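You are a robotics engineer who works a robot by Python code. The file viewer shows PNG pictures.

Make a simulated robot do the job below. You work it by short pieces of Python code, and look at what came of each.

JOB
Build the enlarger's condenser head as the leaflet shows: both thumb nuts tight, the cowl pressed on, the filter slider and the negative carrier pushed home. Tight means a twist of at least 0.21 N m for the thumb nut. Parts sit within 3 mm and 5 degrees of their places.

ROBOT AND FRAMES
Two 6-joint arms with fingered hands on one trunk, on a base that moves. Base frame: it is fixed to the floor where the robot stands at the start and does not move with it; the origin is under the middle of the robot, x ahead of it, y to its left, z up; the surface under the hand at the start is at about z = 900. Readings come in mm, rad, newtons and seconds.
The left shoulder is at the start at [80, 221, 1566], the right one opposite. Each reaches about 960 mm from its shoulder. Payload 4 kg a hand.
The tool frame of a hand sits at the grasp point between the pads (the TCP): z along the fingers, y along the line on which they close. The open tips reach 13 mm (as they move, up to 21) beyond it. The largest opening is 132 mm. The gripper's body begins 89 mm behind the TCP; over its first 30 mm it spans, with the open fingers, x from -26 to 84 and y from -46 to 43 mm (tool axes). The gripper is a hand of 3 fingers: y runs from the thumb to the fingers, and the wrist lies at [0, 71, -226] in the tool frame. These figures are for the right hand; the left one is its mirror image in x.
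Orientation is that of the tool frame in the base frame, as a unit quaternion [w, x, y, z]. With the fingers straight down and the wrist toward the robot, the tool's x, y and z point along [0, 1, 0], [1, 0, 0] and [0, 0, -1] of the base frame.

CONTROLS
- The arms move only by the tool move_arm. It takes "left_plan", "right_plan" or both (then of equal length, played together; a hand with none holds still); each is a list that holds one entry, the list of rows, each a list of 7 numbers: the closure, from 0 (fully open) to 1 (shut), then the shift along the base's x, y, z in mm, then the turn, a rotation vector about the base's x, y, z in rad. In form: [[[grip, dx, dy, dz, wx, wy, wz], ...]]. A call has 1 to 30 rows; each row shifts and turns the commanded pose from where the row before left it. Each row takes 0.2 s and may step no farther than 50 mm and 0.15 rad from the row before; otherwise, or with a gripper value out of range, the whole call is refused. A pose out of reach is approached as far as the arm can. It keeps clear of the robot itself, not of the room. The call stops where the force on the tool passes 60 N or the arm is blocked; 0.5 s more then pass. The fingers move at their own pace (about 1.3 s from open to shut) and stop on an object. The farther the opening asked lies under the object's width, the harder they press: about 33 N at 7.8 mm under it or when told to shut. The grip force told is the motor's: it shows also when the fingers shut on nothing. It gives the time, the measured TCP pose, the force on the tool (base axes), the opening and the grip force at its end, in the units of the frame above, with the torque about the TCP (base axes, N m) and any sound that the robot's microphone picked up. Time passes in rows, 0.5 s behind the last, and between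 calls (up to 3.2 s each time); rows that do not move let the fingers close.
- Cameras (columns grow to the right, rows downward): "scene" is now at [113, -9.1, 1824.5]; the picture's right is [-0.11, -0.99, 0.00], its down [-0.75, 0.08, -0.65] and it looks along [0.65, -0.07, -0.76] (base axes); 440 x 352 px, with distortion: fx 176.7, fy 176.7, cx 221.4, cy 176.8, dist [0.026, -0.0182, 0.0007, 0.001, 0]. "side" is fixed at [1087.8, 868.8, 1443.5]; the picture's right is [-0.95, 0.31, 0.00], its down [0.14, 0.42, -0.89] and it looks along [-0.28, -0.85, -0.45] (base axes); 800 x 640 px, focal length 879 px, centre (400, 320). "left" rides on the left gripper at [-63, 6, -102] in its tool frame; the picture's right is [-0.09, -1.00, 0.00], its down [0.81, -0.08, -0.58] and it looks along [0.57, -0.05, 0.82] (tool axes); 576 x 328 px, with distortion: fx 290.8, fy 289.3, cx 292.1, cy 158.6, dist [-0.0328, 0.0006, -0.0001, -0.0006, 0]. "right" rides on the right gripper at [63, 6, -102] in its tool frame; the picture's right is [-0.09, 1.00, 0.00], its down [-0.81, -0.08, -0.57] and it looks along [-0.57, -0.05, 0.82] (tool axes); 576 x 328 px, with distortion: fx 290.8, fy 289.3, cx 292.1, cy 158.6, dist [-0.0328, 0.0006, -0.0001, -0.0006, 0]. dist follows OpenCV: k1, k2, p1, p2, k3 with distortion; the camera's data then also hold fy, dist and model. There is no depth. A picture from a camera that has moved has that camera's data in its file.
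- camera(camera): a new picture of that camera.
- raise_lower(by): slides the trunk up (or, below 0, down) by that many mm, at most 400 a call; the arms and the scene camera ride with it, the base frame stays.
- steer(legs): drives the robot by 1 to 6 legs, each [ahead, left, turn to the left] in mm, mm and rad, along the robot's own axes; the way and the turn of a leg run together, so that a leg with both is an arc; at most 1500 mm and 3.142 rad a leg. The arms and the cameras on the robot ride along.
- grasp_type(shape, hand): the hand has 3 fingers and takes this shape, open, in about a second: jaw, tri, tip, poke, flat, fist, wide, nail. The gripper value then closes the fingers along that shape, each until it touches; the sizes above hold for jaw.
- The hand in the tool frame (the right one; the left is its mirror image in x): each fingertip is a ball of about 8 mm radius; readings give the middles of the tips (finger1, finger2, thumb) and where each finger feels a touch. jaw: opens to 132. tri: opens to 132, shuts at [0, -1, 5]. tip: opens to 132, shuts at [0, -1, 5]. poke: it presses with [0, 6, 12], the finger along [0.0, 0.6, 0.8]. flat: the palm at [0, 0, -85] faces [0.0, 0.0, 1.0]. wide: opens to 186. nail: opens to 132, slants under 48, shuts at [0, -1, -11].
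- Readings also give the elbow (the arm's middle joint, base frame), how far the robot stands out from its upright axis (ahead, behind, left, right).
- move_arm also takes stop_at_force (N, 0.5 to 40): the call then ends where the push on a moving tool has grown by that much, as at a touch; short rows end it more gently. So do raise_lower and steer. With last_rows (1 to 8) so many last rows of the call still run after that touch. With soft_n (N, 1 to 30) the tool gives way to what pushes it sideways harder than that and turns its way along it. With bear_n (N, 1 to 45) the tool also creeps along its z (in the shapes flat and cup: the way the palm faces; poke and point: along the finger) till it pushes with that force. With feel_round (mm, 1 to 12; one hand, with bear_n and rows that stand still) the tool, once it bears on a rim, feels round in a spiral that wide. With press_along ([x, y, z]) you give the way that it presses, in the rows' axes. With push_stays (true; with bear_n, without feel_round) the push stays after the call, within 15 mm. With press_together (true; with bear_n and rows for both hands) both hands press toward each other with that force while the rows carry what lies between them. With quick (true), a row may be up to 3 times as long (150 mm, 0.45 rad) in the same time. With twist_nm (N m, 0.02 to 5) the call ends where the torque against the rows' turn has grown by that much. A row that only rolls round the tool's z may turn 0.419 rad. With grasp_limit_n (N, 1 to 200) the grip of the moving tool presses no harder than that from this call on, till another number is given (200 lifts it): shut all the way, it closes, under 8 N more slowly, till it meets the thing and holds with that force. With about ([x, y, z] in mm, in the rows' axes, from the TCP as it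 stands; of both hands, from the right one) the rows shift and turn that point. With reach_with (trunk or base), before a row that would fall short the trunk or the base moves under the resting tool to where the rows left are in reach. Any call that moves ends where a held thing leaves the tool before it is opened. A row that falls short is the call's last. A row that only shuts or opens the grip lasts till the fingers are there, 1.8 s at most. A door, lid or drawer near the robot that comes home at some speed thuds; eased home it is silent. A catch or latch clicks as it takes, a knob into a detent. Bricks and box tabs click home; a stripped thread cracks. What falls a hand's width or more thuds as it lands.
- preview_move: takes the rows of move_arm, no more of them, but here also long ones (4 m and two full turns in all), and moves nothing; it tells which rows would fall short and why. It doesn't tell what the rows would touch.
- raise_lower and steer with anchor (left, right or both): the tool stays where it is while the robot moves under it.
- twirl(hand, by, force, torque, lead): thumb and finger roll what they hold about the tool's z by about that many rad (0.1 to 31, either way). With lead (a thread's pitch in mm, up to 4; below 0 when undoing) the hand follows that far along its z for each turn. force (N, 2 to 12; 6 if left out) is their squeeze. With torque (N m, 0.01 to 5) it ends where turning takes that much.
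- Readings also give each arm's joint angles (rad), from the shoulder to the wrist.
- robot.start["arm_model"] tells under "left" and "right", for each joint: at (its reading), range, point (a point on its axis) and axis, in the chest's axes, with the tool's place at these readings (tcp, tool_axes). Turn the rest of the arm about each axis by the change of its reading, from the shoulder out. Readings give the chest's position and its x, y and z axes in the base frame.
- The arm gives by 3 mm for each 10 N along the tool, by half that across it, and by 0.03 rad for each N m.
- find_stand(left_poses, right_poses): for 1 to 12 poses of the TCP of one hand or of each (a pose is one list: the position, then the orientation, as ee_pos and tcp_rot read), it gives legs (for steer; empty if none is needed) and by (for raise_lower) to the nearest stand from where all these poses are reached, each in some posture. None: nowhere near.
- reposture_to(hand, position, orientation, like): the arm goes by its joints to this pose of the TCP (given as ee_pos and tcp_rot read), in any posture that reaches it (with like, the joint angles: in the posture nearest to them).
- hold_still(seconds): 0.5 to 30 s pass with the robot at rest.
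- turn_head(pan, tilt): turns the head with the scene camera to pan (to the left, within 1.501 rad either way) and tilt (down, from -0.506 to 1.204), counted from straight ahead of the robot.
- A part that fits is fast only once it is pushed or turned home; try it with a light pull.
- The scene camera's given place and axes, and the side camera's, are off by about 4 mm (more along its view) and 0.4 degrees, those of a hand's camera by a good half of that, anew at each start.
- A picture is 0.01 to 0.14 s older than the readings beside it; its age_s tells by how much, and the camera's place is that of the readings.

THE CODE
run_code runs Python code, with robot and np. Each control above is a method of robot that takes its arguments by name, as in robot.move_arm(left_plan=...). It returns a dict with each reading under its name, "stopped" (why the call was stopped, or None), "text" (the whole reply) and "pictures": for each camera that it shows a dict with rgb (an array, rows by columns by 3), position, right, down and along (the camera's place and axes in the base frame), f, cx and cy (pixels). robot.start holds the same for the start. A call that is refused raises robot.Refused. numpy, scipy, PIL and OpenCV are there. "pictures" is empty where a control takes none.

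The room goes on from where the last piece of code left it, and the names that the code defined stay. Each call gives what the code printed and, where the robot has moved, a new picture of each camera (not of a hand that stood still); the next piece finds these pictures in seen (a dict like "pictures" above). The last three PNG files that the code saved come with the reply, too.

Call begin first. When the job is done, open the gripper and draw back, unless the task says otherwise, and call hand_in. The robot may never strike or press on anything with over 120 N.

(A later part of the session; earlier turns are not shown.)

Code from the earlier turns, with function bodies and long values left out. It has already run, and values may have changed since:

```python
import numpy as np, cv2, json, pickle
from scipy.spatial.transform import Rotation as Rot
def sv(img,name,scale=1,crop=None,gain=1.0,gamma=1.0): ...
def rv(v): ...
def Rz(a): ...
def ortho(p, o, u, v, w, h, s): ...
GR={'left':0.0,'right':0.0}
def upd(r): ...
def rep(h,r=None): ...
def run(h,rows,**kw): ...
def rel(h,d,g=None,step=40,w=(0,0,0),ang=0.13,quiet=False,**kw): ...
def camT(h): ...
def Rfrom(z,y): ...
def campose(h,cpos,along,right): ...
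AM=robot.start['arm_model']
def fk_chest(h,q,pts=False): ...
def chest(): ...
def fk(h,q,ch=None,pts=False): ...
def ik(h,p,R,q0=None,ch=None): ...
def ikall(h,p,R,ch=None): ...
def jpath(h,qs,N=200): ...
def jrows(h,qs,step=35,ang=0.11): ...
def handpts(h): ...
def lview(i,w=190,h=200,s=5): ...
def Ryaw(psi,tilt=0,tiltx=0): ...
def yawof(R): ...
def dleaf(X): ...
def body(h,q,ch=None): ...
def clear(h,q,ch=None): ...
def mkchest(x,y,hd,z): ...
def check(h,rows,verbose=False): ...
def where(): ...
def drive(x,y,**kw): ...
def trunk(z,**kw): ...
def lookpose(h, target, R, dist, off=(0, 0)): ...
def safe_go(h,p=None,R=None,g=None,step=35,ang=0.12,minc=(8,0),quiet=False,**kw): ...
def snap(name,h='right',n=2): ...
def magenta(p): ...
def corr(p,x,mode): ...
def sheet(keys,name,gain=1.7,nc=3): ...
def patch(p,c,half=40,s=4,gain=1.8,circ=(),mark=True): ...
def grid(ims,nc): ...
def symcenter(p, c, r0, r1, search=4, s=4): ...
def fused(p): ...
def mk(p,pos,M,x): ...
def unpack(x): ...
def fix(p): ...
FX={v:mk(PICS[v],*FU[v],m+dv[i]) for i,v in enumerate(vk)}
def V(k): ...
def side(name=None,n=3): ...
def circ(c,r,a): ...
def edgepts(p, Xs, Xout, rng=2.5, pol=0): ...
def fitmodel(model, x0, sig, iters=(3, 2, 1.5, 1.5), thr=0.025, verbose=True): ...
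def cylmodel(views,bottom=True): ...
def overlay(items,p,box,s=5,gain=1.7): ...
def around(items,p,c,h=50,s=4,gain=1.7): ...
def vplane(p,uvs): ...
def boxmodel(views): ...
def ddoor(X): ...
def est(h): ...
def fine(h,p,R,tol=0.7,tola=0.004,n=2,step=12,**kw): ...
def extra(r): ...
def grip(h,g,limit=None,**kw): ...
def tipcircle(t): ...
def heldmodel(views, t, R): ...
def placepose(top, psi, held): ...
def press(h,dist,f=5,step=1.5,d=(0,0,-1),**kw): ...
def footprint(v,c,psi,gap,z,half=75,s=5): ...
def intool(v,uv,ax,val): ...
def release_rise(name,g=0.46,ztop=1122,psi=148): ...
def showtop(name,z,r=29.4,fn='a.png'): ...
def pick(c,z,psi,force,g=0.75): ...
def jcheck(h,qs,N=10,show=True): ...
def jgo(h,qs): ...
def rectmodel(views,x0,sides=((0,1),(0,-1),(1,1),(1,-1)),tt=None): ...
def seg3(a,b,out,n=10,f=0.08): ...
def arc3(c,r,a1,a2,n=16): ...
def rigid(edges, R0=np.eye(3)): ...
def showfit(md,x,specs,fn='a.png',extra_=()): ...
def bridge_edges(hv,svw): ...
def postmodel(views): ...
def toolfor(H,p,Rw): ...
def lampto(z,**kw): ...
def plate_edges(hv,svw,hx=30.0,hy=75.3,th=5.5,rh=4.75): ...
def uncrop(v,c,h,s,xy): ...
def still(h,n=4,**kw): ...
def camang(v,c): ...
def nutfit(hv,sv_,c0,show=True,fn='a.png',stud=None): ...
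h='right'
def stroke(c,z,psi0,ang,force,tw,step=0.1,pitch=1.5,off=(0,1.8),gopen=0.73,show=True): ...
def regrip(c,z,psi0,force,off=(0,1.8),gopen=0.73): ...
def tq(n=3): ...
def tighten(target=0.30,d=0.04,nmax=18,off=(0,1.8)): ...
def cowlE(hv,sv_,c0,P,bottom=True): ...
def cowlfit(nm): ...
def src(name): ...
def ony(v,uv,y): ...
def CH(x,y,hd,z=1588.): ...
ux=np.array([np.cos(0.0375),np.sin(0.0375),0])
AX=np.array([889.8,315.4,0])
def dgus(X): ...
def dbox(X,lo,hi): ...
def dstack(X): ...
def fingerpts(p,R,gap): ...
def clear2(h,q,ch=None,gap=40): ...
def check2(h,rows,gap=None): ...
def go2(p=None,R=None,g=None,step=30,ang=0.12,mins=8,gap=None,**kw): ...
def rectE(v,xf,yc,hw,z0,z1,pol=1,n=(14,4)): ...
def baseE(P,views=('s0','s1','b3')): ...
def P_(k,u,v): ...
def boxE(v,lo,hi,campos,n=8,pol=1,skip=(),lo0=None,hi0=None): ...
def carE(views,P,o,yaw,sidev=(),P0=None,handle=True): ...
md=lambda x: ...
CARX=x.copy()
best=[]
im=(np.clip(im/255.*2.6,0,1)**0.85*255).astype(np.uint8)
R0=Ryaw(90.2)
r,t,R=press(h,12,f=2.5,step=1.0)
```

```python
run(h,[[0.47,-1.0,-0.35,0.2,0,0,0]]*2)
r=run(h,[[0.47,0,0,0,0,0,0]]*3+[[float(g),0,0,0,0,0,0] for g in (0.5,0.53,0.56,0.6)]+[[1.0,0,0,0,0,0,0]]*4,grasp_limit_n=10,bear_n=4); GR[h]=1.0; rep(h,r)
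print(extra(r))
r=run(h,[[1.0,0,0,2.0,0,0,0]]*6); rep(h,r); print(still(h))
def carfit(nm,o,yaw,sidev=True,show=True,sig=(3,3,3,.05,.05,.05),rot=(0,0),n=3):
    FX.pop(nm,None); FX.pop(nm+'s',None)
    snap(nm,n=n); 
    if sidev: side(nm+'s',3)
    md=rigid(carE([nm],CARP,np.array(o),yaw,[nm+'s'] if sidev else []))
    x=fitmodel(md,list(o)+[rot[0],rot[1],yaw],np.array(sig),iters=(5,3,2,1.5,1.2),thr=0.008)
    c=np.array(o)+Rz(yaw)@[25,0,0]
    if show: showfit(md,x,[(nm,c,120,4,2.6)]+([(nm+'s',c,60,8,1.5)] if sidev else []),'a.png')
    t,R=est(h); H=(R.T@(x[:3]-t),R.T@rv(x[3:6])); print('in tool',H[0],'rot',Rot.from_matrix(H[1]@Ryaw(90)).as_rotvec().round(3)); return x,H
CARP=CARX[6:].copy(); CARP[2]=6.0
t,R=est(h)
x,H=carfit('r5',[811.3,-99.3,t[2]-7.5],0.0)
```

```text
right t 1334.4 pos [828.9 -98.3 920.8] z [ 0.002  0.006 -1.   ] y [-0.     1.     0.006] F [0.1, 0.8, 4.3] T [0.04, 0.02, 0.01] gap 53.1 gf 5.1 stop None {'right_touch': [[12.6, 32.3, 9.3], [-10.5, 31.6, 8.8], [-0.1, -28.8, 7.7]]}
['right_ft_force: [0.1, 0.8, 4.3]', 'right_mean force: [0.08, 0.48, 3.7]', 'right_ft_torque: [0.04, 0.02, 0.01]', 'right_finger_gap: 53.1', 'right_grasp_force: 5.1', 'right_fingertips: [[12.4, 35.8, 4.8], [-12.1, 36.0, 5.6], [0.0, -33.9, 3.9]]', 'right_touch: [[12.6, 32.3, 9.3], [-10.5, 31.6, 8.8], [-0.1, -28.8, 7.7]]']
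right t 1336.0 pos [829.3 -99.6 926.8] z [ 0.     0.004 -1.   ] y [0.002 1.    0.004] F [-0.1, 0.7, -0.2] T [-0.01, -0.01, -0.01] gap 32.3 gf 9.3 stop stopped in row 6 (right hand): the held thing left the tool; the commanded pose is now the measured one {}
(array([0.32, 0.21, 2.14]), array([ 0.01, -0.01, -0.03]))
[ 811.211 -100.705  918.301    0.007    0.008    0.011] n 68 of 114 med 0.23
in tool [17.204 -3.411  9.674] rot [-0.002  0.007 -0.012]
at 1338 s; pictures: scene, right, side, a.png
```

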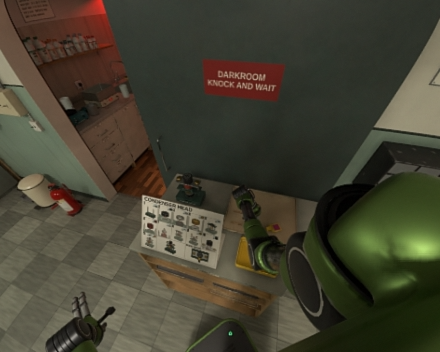

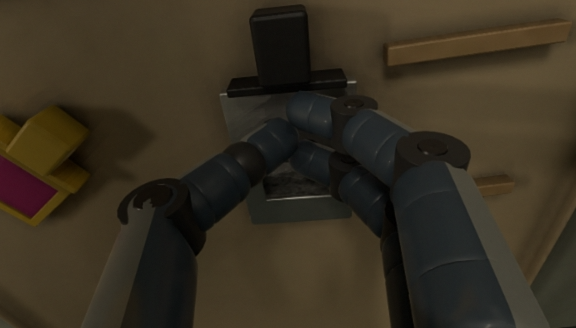

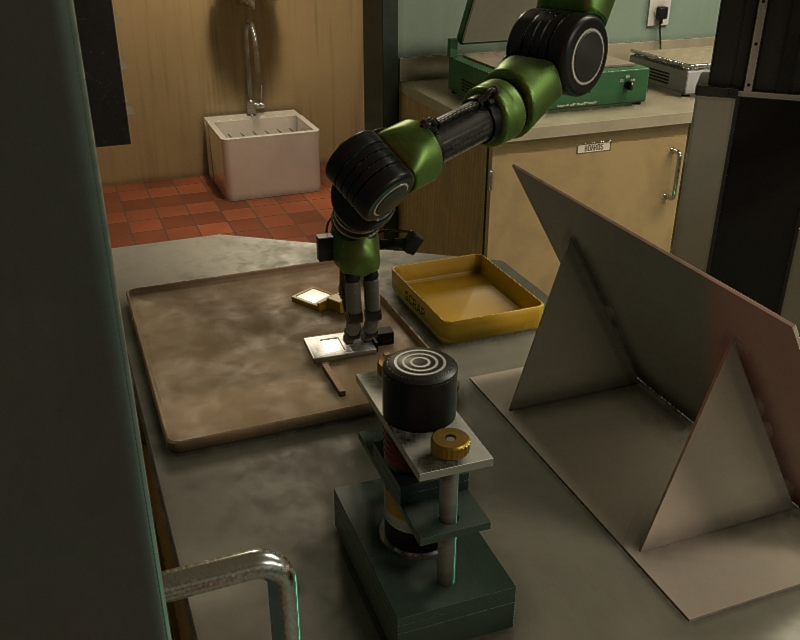

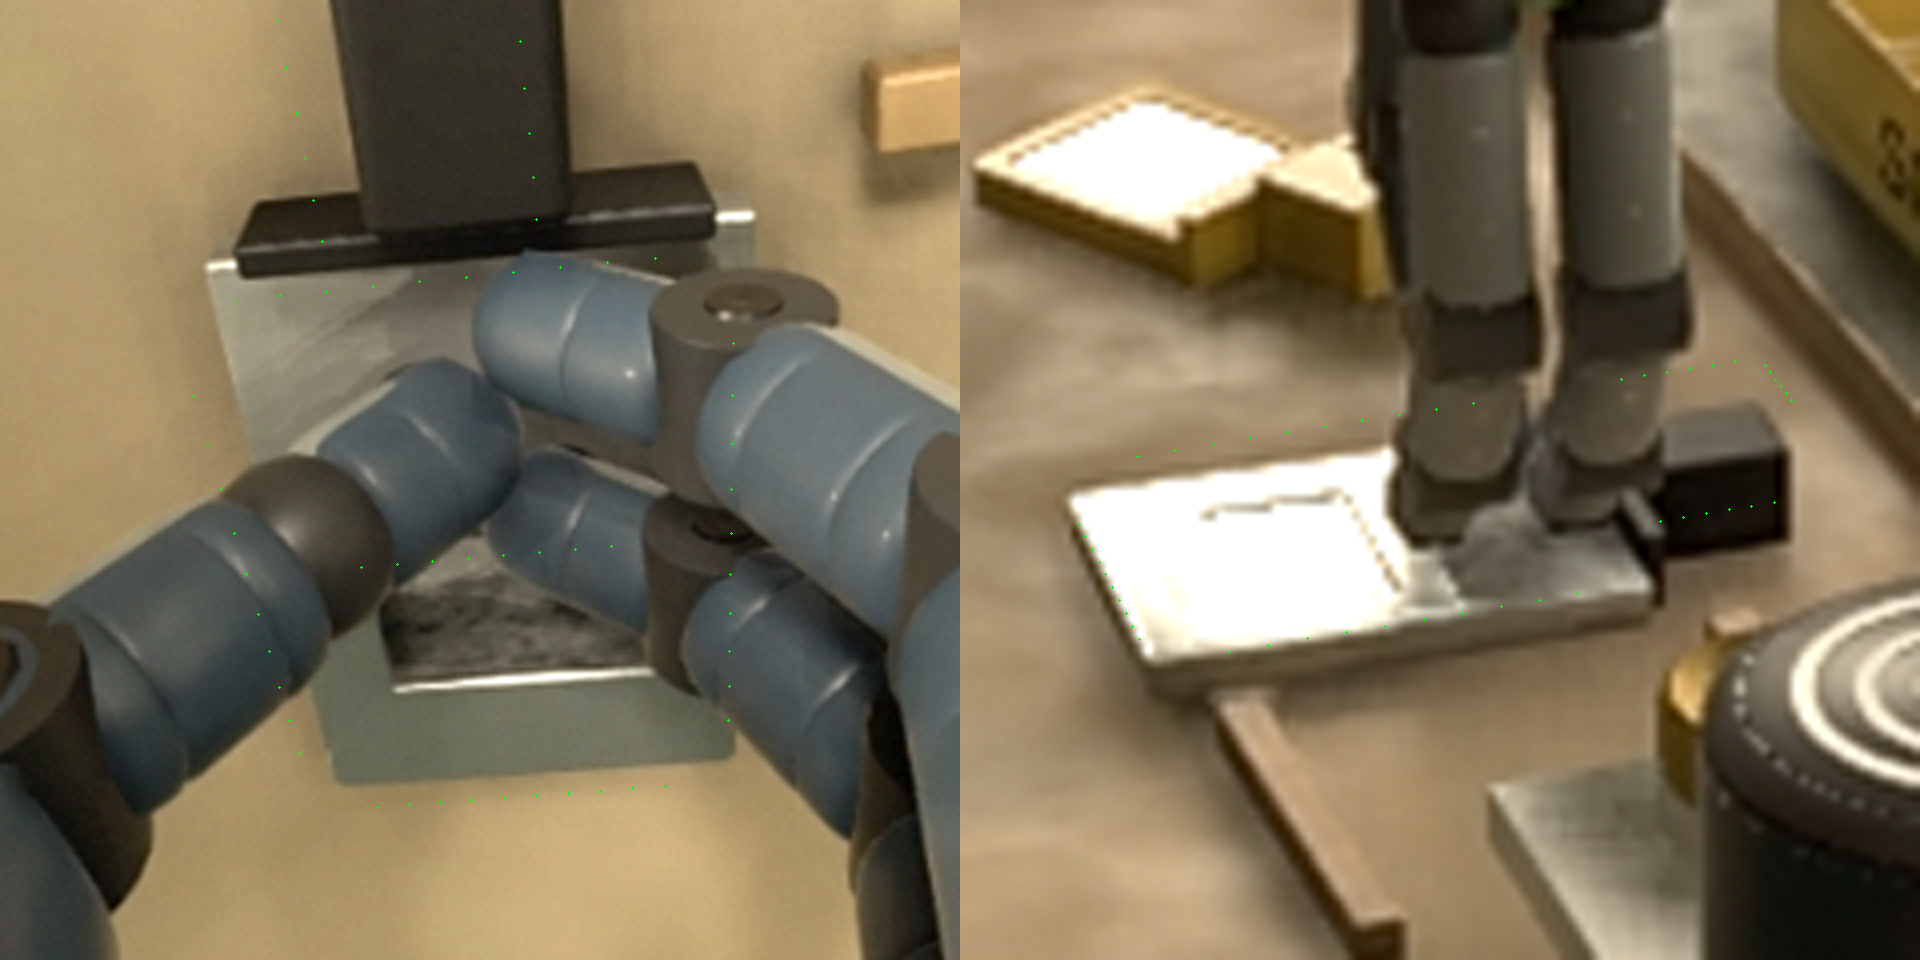

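```python
rel(h,[0,0,20],step=7)
go2([795,-100,955],Ryaw(116),g=0.3,step=15)
x,H=carfit('r6',[811.3,-99.3,912.3],0.0,sig=(3,3,.3,.001,.001,.05))
CX=x.copy()
for bx,by in ((165,-175),(190,-300),(195,-400)):
    ch=CH(bx,by,0.886)
    for p,ps in [((790,-101,922),117),((795,-22,945),117),((795,-22,928),117),((836,-20,920),90)]:
        q,e,m=ik(h,np.array(p,float),Ryaw(ps),None,ch); print(bx,by,p,ps,round(e,1),round(m,2),clear2(h,q,ch,gap=30))
```

```text
right t 1338.7 pos [828.7 -99.  946.7] z [ 0.     0.004 -1.   ] y [0.    1.    0.004] F [0.4, 0.2, -0.2] T [-0.05, 0.02, 0.02] gap 0.1 gf 9.7 stop None {}
{'leaf': 40, 'gus': 134, 'stack': 231, 'door': 256, 'jm': np.float64(0.27), 'err': np.float64(0.0)}
right t 1340.1 pos [ 795.3 -100.   956.2] z [ 0.002 -0.001 -1.   ] y [-0.442  0.897 -0.002] F [-0.3, 0.4, -0.1] T [0.0, -0.06, 0.0] gap 91.8 gf 0.0 stop None {}
[813.56  -98.678 912.49   -0.     -0.     -0.004] n 105 of 114 med 0.2
in tool [-17.019  -6.837  43.988] rot [-0.002  0.002  0.461]
165 -175 (790, -101, 922) 117 0.0 0.49 {'leaf': 35, 'gus': 120, 'stack': 246, 'door': 293}
165 -175 (795, -22, 945) 117 0.0 0.39 {'leaf': -5, 'gus': 87, 'stack': 182, 'door': 283}
165 -175 (795, -22, 928) 117 0.0 0.43 {'leaf': -12, 'gus': 80, 'stack': 176, 'door': 283}
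165 -175 (836, -20, 920) 90 0.0 0.35 {'leaf': 29, 'gus': 123, 'stack': 143, 'door': 228}
190 -300 (790, -101, 922) 117 0.0 0.39 {'leaf': 35, 'gus': 120, 'stack': 246, 'door': 293}
190 -300 (795, -22, 945) 117 0.0 0.37 {'leaf': 14, 'gus': 87, 'stack': 182, 'door': 283}
190 -300 (795, -22, 928) 117 0.0 0.43 {'leaf': 8, 'gus': 80, 'stack': 176, 'door': 283}
190 -300 (836, -20, 920) 90 20.9 0.18 {'leaf': 64, 'gus': 129, 'stack': 170, 'door': 249}
195 -400 (790, -101, 922) 117 0.0 0.47 {'leaf': 35, 'gus': 120, 'stack': 246, 'door': 293}
195 -400 (795, -22, 945) 117 22.8 0.18 {'leaf': 14, 'gus': 93, 'stack': 216, 'door': 295}
195 -400 (795, -22, 928) 117 29.6 0.18 {'leaf': 7, 'gus': 89, 'stack': 220, 'door': 299}
195 -400 (836, -20, 920) 90 61.4 0.18 {'leaf': 54, 'gus': 136, 'stack': 229, 'door': 280}
at 1340 s; pictures: scene, right, side, a.png
```

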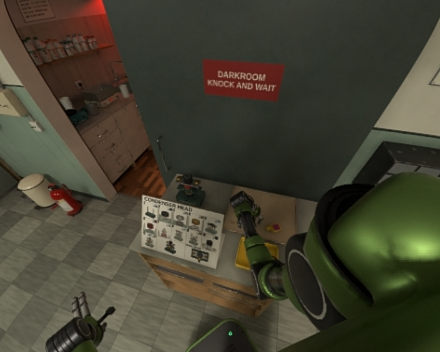

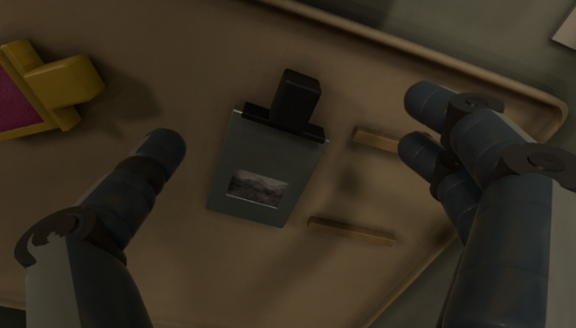

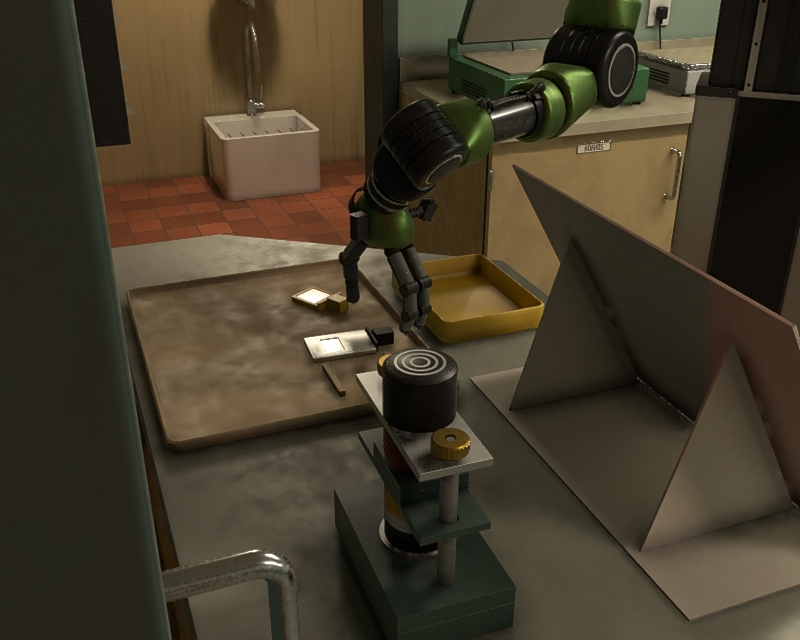

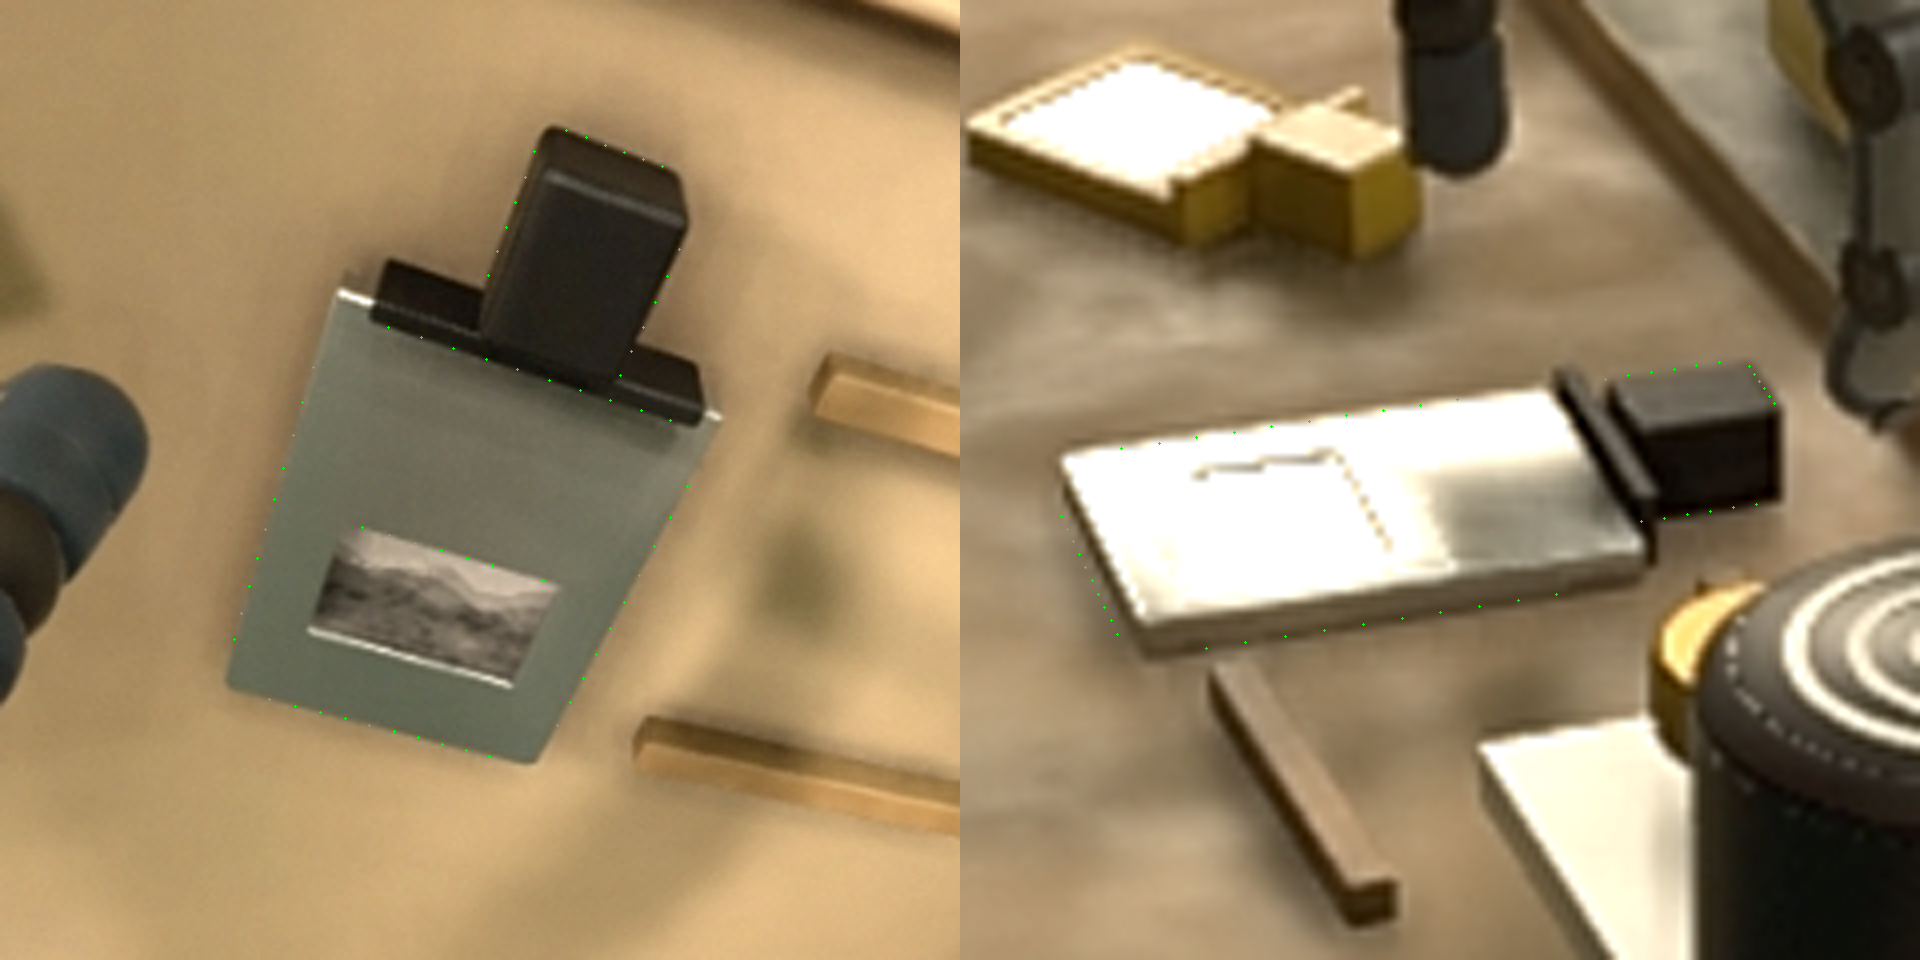

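```python
R0=Ryaw(116.8)
go2([787.7,-100.8,945],R0,g=0.81,step=10)
run(h,[[0.81,0,0,0,0,0,0]]*3)
fine(h,[787.7,-100.8,938],R0,tol=0.6)
snap('r7',n=3)
sv(around([],V('r7'),[800,-99,925],100,5,2.8),'b.png')
r,t,R=press(h,17,f=2.0,step=1.0); print(extra(r))
snap('r8',n=3); side('r8s',3)
sv(np.hstack([around([],V('r8'),[800,-99,920],96,5,2.8),around([],V('r8s'),[815,-99,920],60,8,1.5)]),'a.png')
```

```text
{'leaf': 32, 'gus': 126, 'stack': 252, 'door': 291, 'jm': np.float64(0.42), 'err': np.float64(0.0)}
right t 1341.1 pos [ 786.5 -100.5  947. ] z [ 0.003 -0.003 -1.   ] y [-0.446  0.895 -0.004] F [-0.3, 0.2, -0.6] T [-0.02, -0.01, 0.0] gap 36.3 gf 4.0 stop None {}
fine [ 787.442 -101.574  935.997] err [-0.258 -0.774 -2.003] ang mrad [-0.85  -1.908 -4.21 ] F [0.2, -0.4, 0.1]
press [ 787.187 -100.566  921.603] [ 0.002 -0.001 -1.   ] F [-1.2, -0.1, 0.6] T [-0.01, 0.0, 0.01] stopped in row 17 (right hand): the forc []
['right_ft_force: [-1.2, -0.1, 0.6]', 'right_ft_torque: [-0.01, 0.0, 0.01]', 'right_finger_gap: 24.2', 'right_grasp_force: 0.0', 'right_fingertips: [[12.1, 20.1, 5.1], [-12.3, 20.8, 4.8], [0.5, -22.4, 3.5]]', 'right_touch: [-, -, [-7.9, -28.4, 1.7]]', "stopped in row 17 (right hand): the force on the tool changed by as much as was asked; the commanded pose now lies on the row's line, as far along as the tool got"]
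at 1348 s; pictures: scene, right, side, b.png, a.png
```

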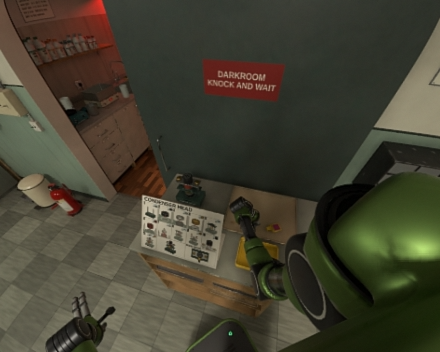

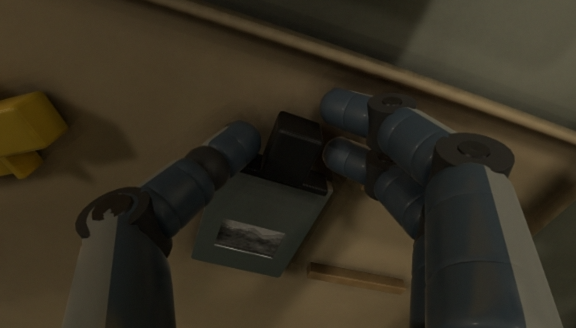

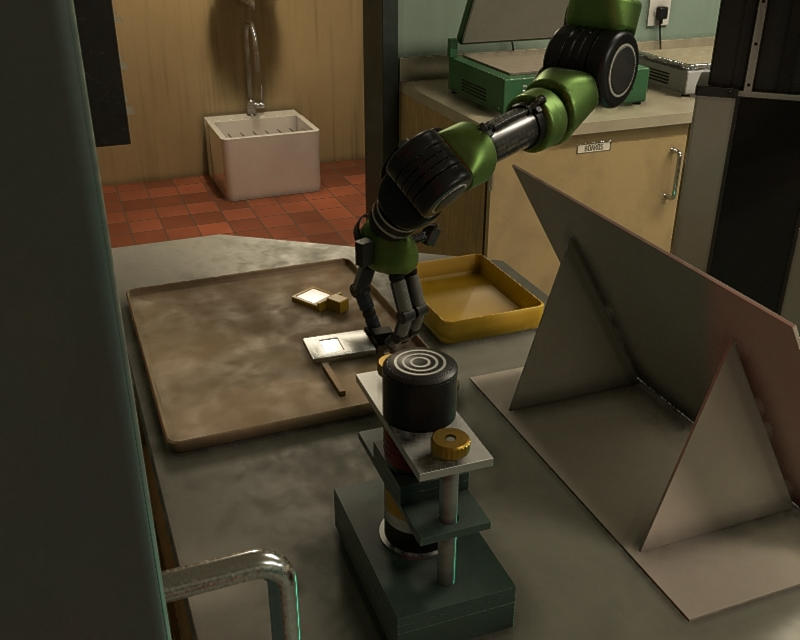

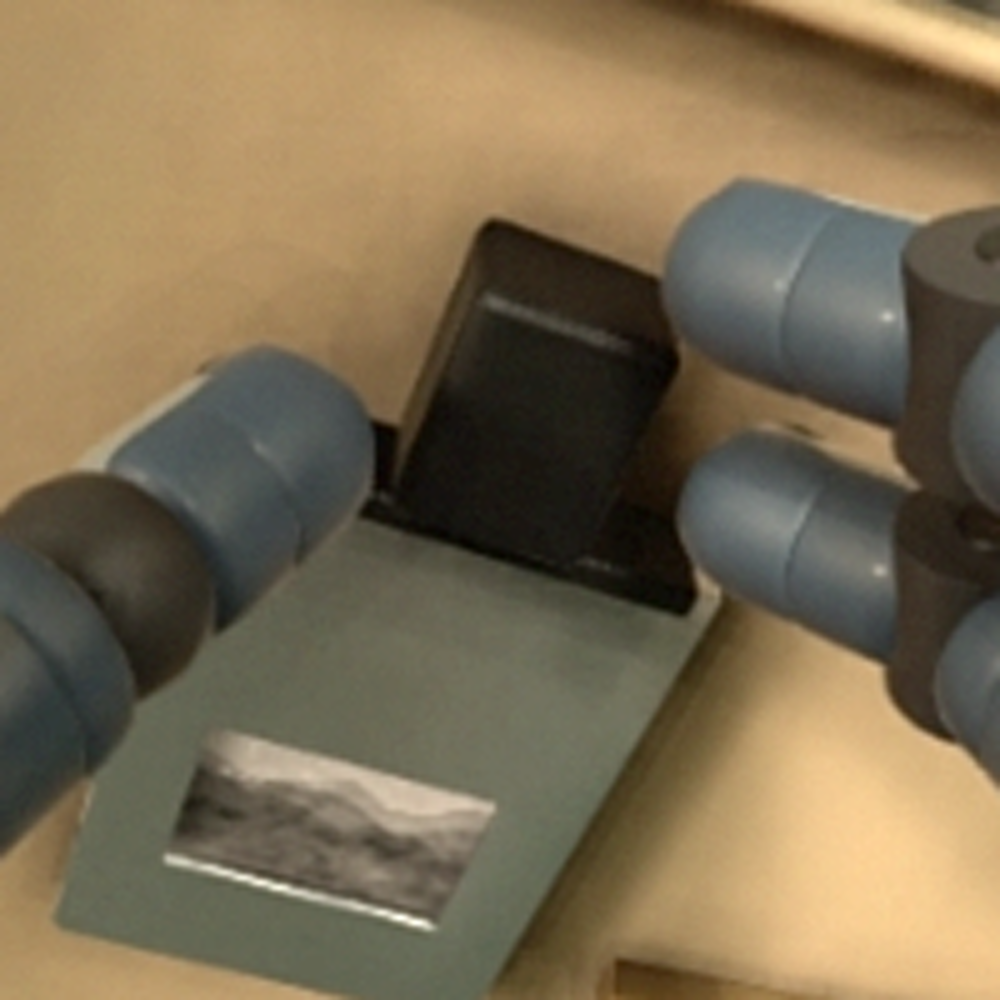

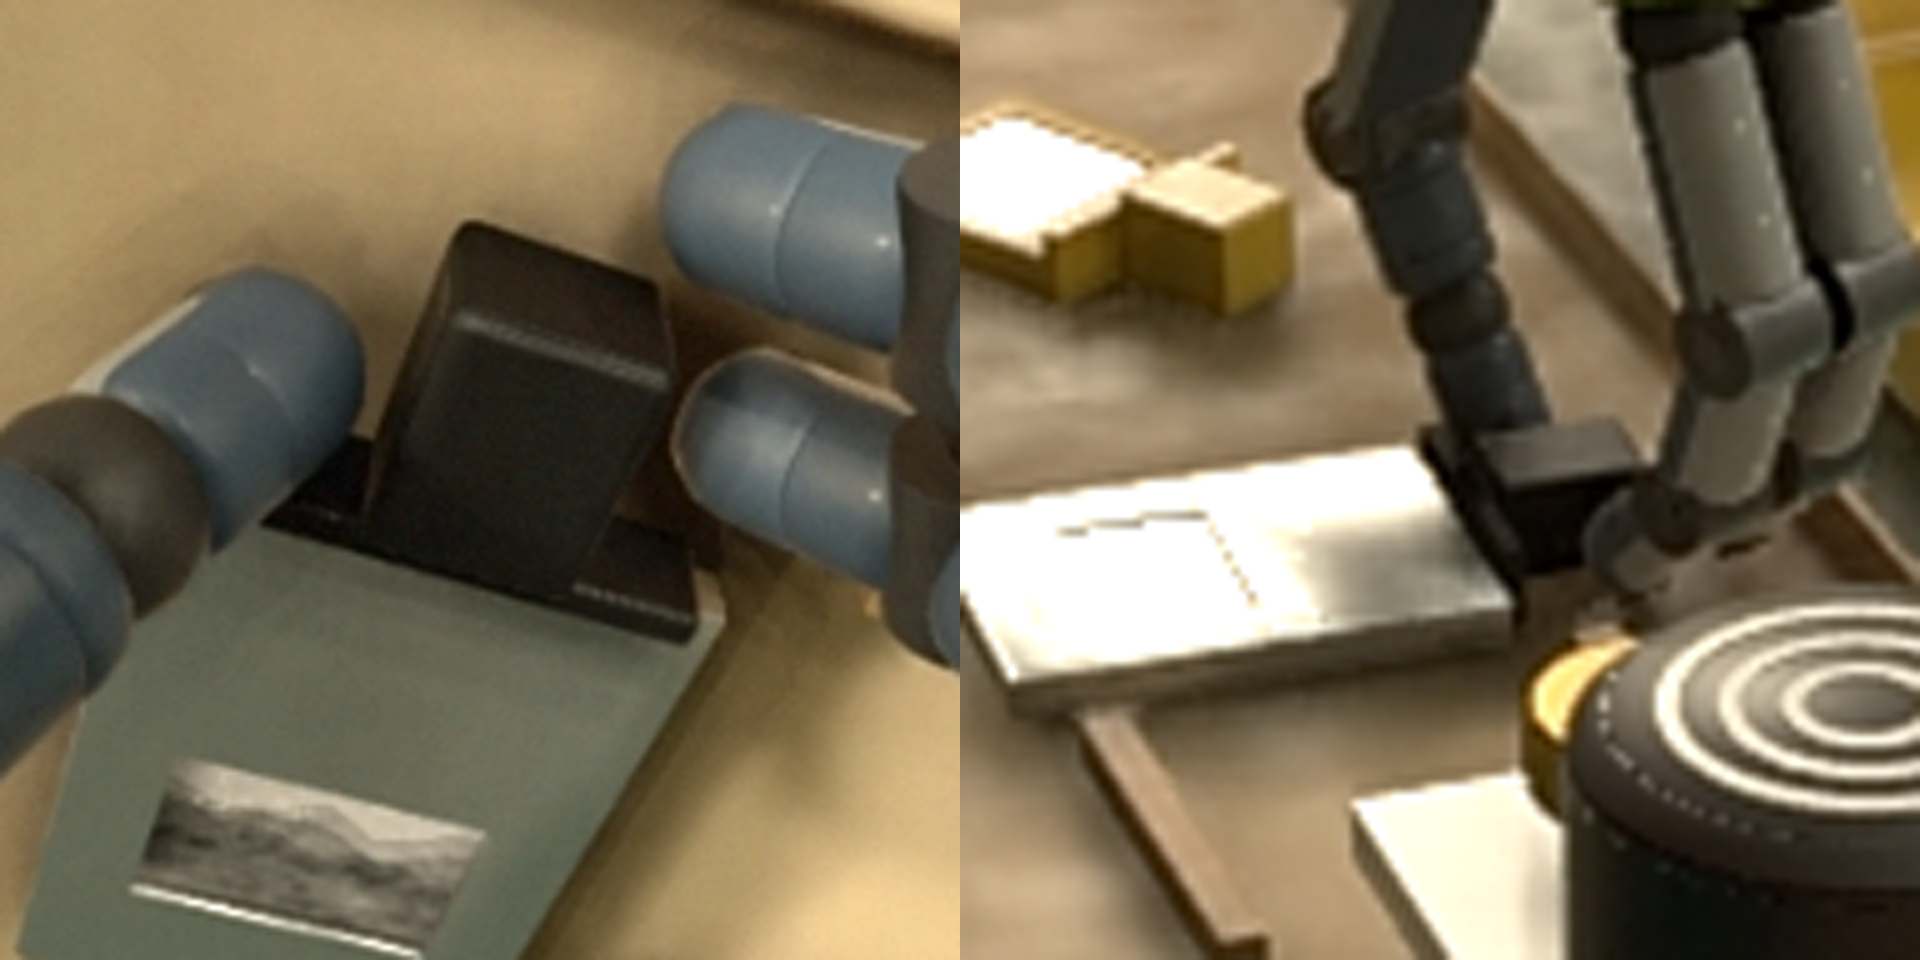

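```python
rows=[[g,0.7,-0.1,0.05,0,0,0] for g in (0.835,0.85,0.865,0.88)]+[[1.0,0,0,0,0,0,0]]*4
r=run(h,rows,grasp_limit_n=12); GR[h]=1.0; rep(h,r); print(extra(r)); print(still(h))
x,H=carfit('r9',[814,-98.7,912.4],0.0,show=False,sig=(3,3,.5,.005,.005,.1))
r=run(h,[[1.0,0,0,1.5,0,0,0]]*6); rep(h,r); print(extra(r)); print(still(h))
t,R=est(h)
x,H=carfit('r10',t+R@H[0],x[5])
```

```text
right t 1350.2 pos [ 790.7 -101.9  922.3] z [ 0.002  0.    -1.   ] y [-0.446  0.895 -0.   ] F [0.4, 0.4, -1.2] T [0.03, -0.02, -0.03] gap 15.1 gf 8.5 stop None {'right_touch': [[5.1, 7.5, 2.7], [-8.4, 12.0, 4.5], [-3.0, -8.3, 2.9]]}
['right_ft_force: [0.4, 0.4, -1.2]', 'right_mean force: [-0.46, -0.22, 0.15]', 'right_ft_torque: [0.03, -0.02, -0.03]', 'right_finger_gap: 15.1', 'right_grasp_force: 8.5', 'right_fingertips: [[12.3, 9.9, 2.6], [-11.8, 17.0, 5.2], [0.0, -13.9, 3.2]]', 'right_touch: [[5.1, 7.5, 2.7], [-8.4, 12.0, 4.5], [-3.0, -8.3, 2.9]]']
(array([-0.11, -0.14,  0.36]), array([0.03, 0.  , 0.01]))
[816.053 -97.384 912.412  -0.006   0.003  -0.025] n 83 of 114 med 0.3
in tool [-24.469  -7.416   9.37 ] rot [0.004 0.006 0.488]
right t 1352.9 pos [ 792.  -103.2  930.1] z [ 0.    -0.002 -1.   ] y [-0.446  0.895 -0.002] F [0.2, 0.6, -0.6] T [0.05, 0.01, 0.01] gap 14.3 gf 11.8 stop None {'right_touch': [[6.0, 5.0, 3.1], [-8.9, 11.9, 4.8], [-2.9, -6.7, 3.2]]}
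['right_ft_force: [0.2, 0.6, -0.6]', 'right_ft_torque: [0.05, 0.01, 0.01]', 'right_finger_gap: 14.3', 'right_grasp_force: 11.8', 'right_fingertips: [[11.6, 8.5, 3.2], [-11.8, 17.0, 5.2], [-0.2, -13.3, 3.7]]', 'right_touch: [[6.0, 5.0, 3.1], [-8.9, 11.9, 4.8], [-2.9, -6.7, 3.2]]']
(array([ 0.03,  0.03, -0.67]), array([0.  , 0.06, 0.  ]))
[813.593 -98.449 921.966   0.057   0.057   0.002] n 75 of 114 med 0.235
in tool [-21.973  -6.196   8.324] rot [-0.07   0.043  0.462]
at 1354 s; pictures: scene, right, side, a.png
```

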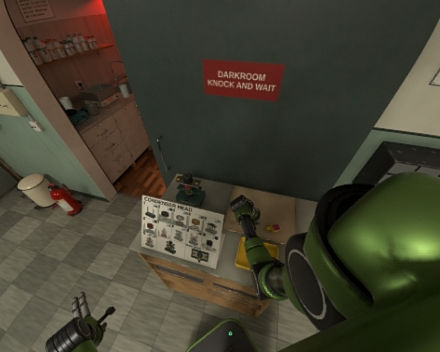

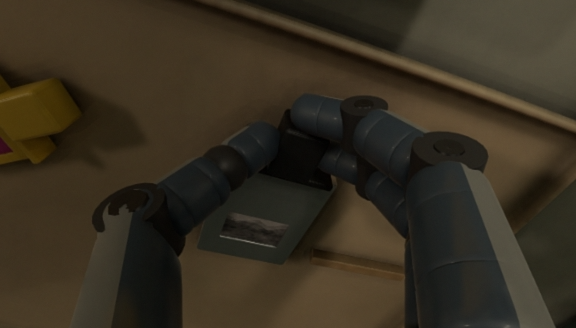

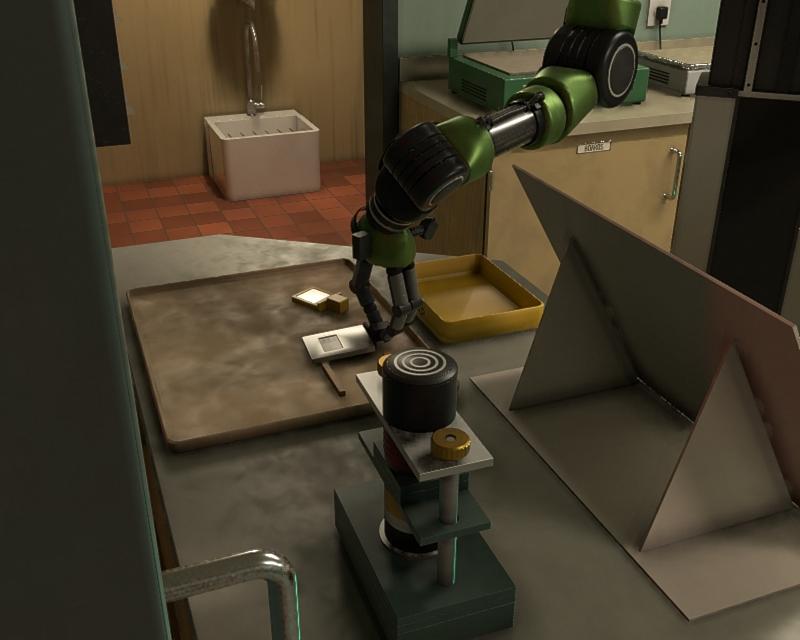

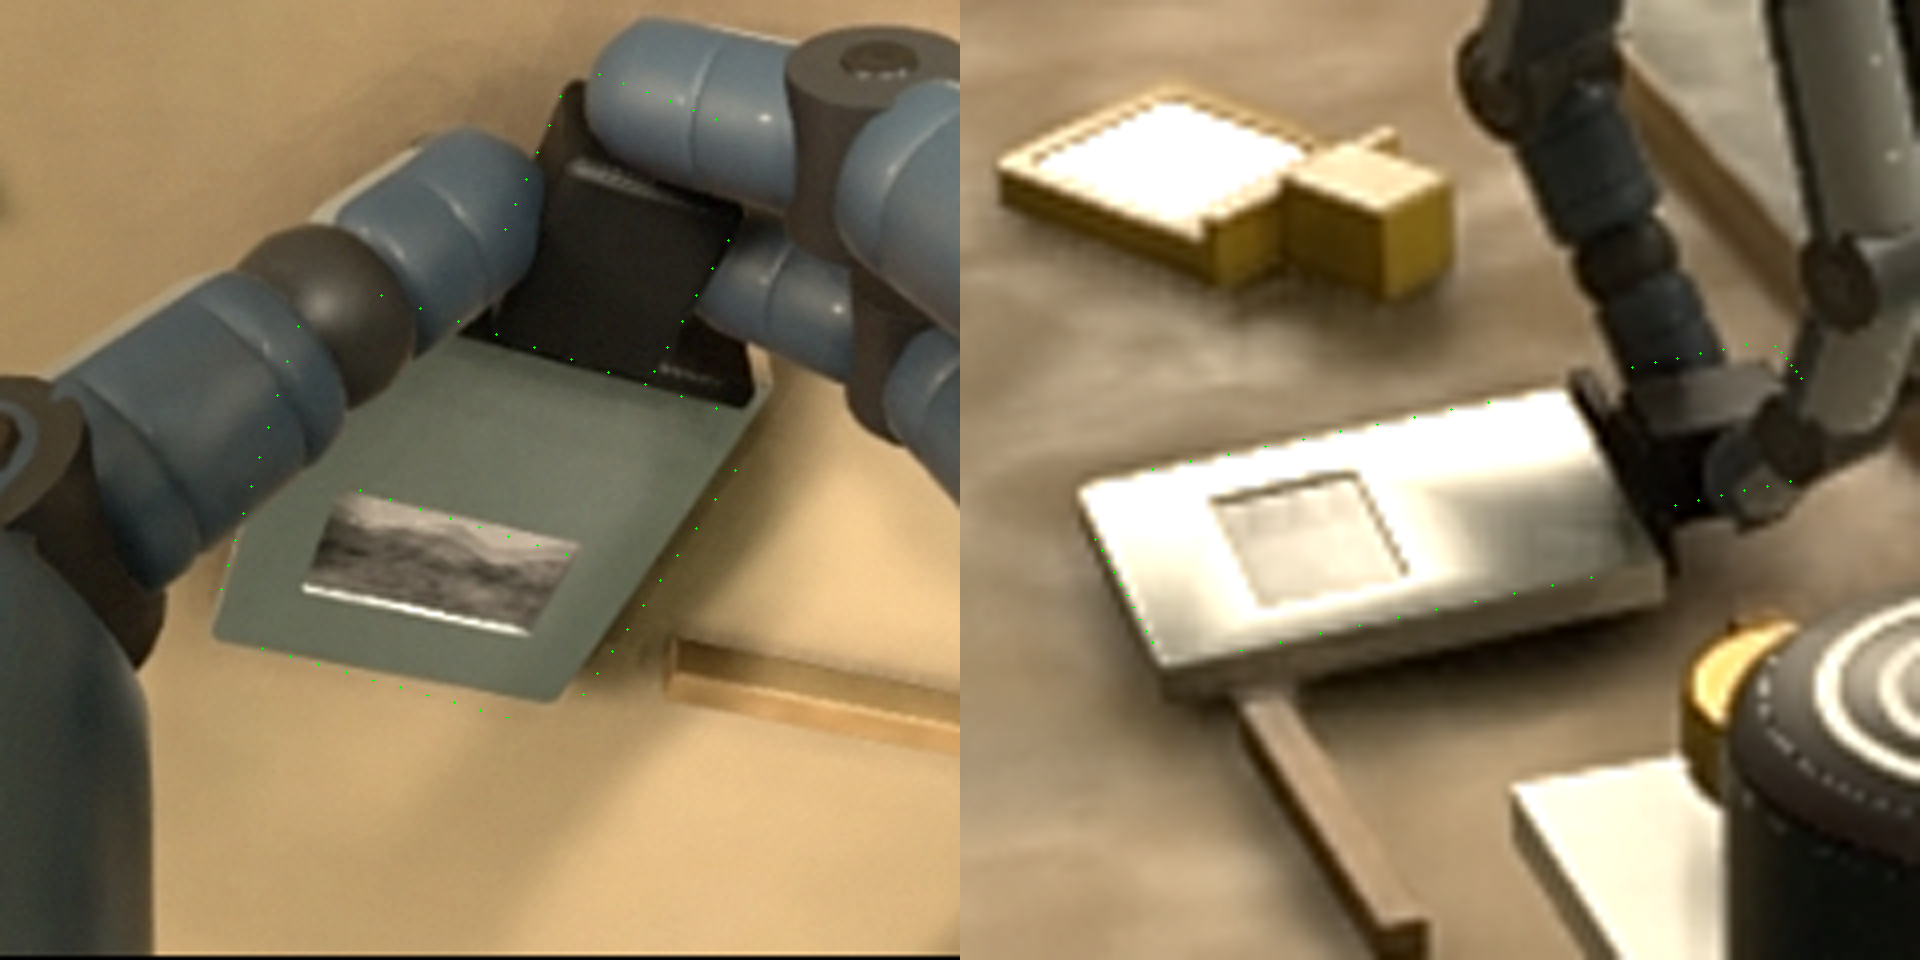

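```python
r=run(h,[[1.0,0,0,1.5,0,0,0]]*7,grasp_limit_n=16); rep(h,r); print(still(h,8))
def carE2(views,o,R,sidev=()):
    L,w,th,ft,fw,fh,hl,hw,hh,hb,w0,w1,ww=CARP; E=[]
    for v in views:
        E+=[(v,seg3([L,-w,0],[L,w,0],[1,0,0],12),1),(v,seg3([w0,-ww,0],[w0,ww,0],[-1,0,0],8),-1),(v,seg3([5,w,0],[L,w,0],[0,1,0],14),1),(v,seg3([52,-w,0],[L,-w,0],[0,-1,0],6),1),
            (v,seg3([0,-8,fh],[0,fw,fh],[1,0,0],8),1)]
    for v in sidev:
        E+=[(v,seg3([0,-w,0],[L,-w,0],[0,-1,0.2],12),-1),(v,seg3([0,w,0],[L,w,0],[0,0.3,-1],12),-1),(v,seg3([L,-w,0],[L,w,0],[1,0,-.2],8),-1)]
    return E
def carfit2(nm,H,sidev=True,show=True,sig=(3,3,3,.08,.08,.08),iters=(6,4,2.5,1.5,1.2)):
    FX.pop(nm,None); FX.pop(nm+'s',None); snap(nm,n=3)
    if sidev: side(nm+'s',3)
    t,R=est(h); o=t+R@H[0]; Rw=R@H[1]
    md=rigid(carE2([nm],o,Rw,[nm+'s'] if sidev else []),Rw)
    x=fitmodel(md,list(o)+[0,0,0],np.array(sig),iters=iters,thr=0.008,verbose=False)
    Rw=rv(x[3:6])@Rw; c=x[:3]+Rw@[30,0,0]
    if show: showfit(md,x,[(nm,c,120,4,2.6)]+([(nm+'s',c,60,8,1.2)] if sidev else []),'a.png')
    H=(R.T@(x[:3]-t),R.T@Rw); print(nm,'origin',x[:3].round(1),'rot',Rot.from_matrix(Rw).as_rotvec().round(3),'tip',(x[:3]+Rw@[CARP[0],0,0]).round(1),'H',H[0].round(1)); return (x[:3],Rw),H
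H=(np.array([-23.5,-7,9.5]),Ryaw(116.5).T@rv([0.03,0.07,-0.03]))
P,H=carfit2('r11',H,show=False)
r=upd(robot.hold_still(seconds=20)); print(extra(r))
P,H=carfit2('r12',H)
```

```text
right t 1355.7 pos [ 790.3 -101.6  940. ] z [ 0.    -0.002 -1.   ] y [-0.446  0.895 -0.002] F [0.0, -0.1, -1.2] T [0.0, 0.04, 0.0] gap 13.7 gf 15.8 stop None {'right_touch': [[5.6, 4.7, 6.1], [-9.0, 11.9, 5.1], [-3.0, -7.5, 3.6]]}
(array([ 0.07,  0.19, -0.85]), array([-0.02,  0.03, -0.03]))
r11 origin [814.6 -94.8 930.5] rot [-0.035  0.143 -0.004] tip [894.5 -95.3 919. ] H [-23.7  -4.5   9.9]
['right_ft_force: [-0.9, -0.2, -0.3]', 'right_mean force: [0.02, -0.02, -0.92]', 'right_ft_torque: [-0.03, 0.04, 0.0]', 'right_finger_gap: 12.7', 'right_grasp_force: 16.5', 'right_fingertips: [[11.9, 7.9, 3.4], [-11.9, 16.4, 4.9], [-0.2, -13.3, 3.7]]', 'right_touch: [[6.5, 5.1, 6.5], [-9.0, 11.7, 5.0], [-3.2, -7.6, 3.4]]']
Traceback (most recent call last):
  File "code150", line 23, in <module>
    P,H=carfit2('r12',H)
        ~~~~~~~^^^^^^^^^
  File "code150", line 13, in carfit2
    if sidev: side(nm+'s',3)
              ~~~~^^^^^^^^^^
  File "code25", line 15, in side
    return fix(p)
  File "code25", line 6, in fix
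    if p['f']>800: return mk(p,np.array(P['side']['position']),Rc(P['side']),SIDEFIX)
                                        ~^^^^^^^^
TypeError: tuple indices must be integers or slices, not str
at 1377 s; pictures: scene, right, side
```

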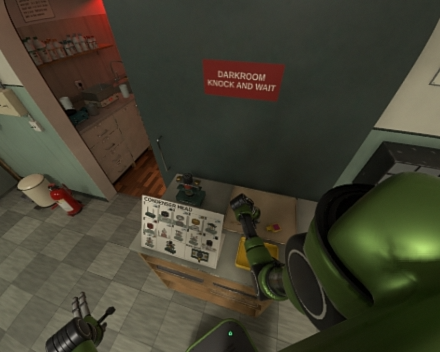

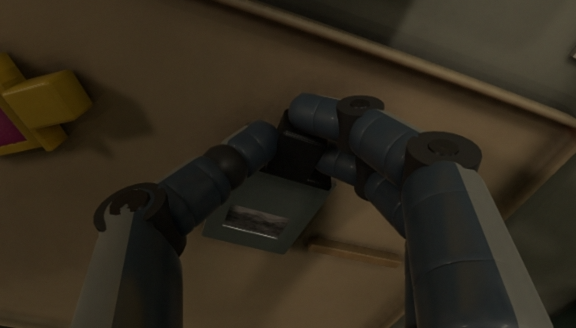

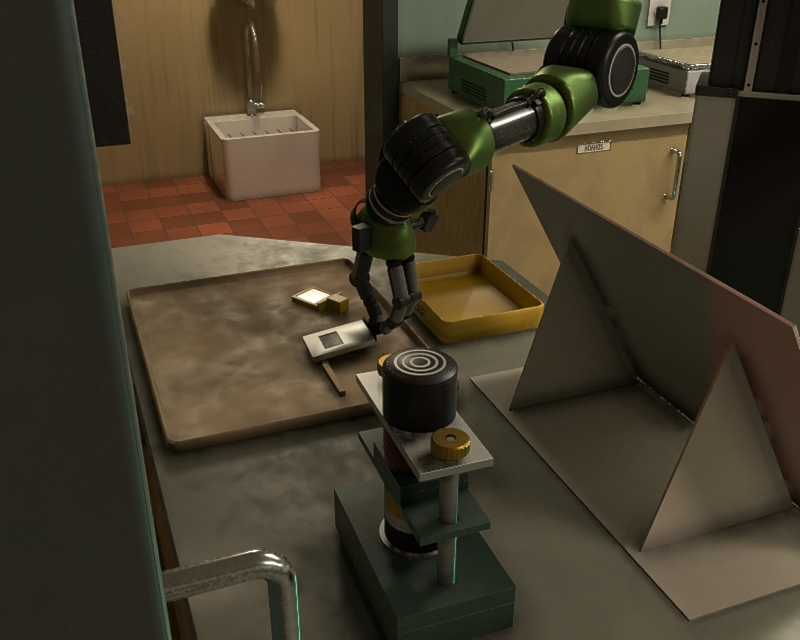

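```python
P=robot.start['pictures']; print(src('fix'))
PC,H=carfit2('r12',H)
```

```text
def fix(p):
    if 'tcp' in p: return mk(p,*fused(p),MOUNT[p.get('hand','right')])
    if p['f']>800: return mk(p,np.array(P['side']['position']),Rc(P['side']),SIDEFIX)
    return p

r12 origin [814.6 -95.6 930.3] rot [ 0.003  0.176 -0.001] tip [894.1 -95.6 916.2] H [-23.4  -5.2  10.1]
at 1377 s; pictures: a.png
```

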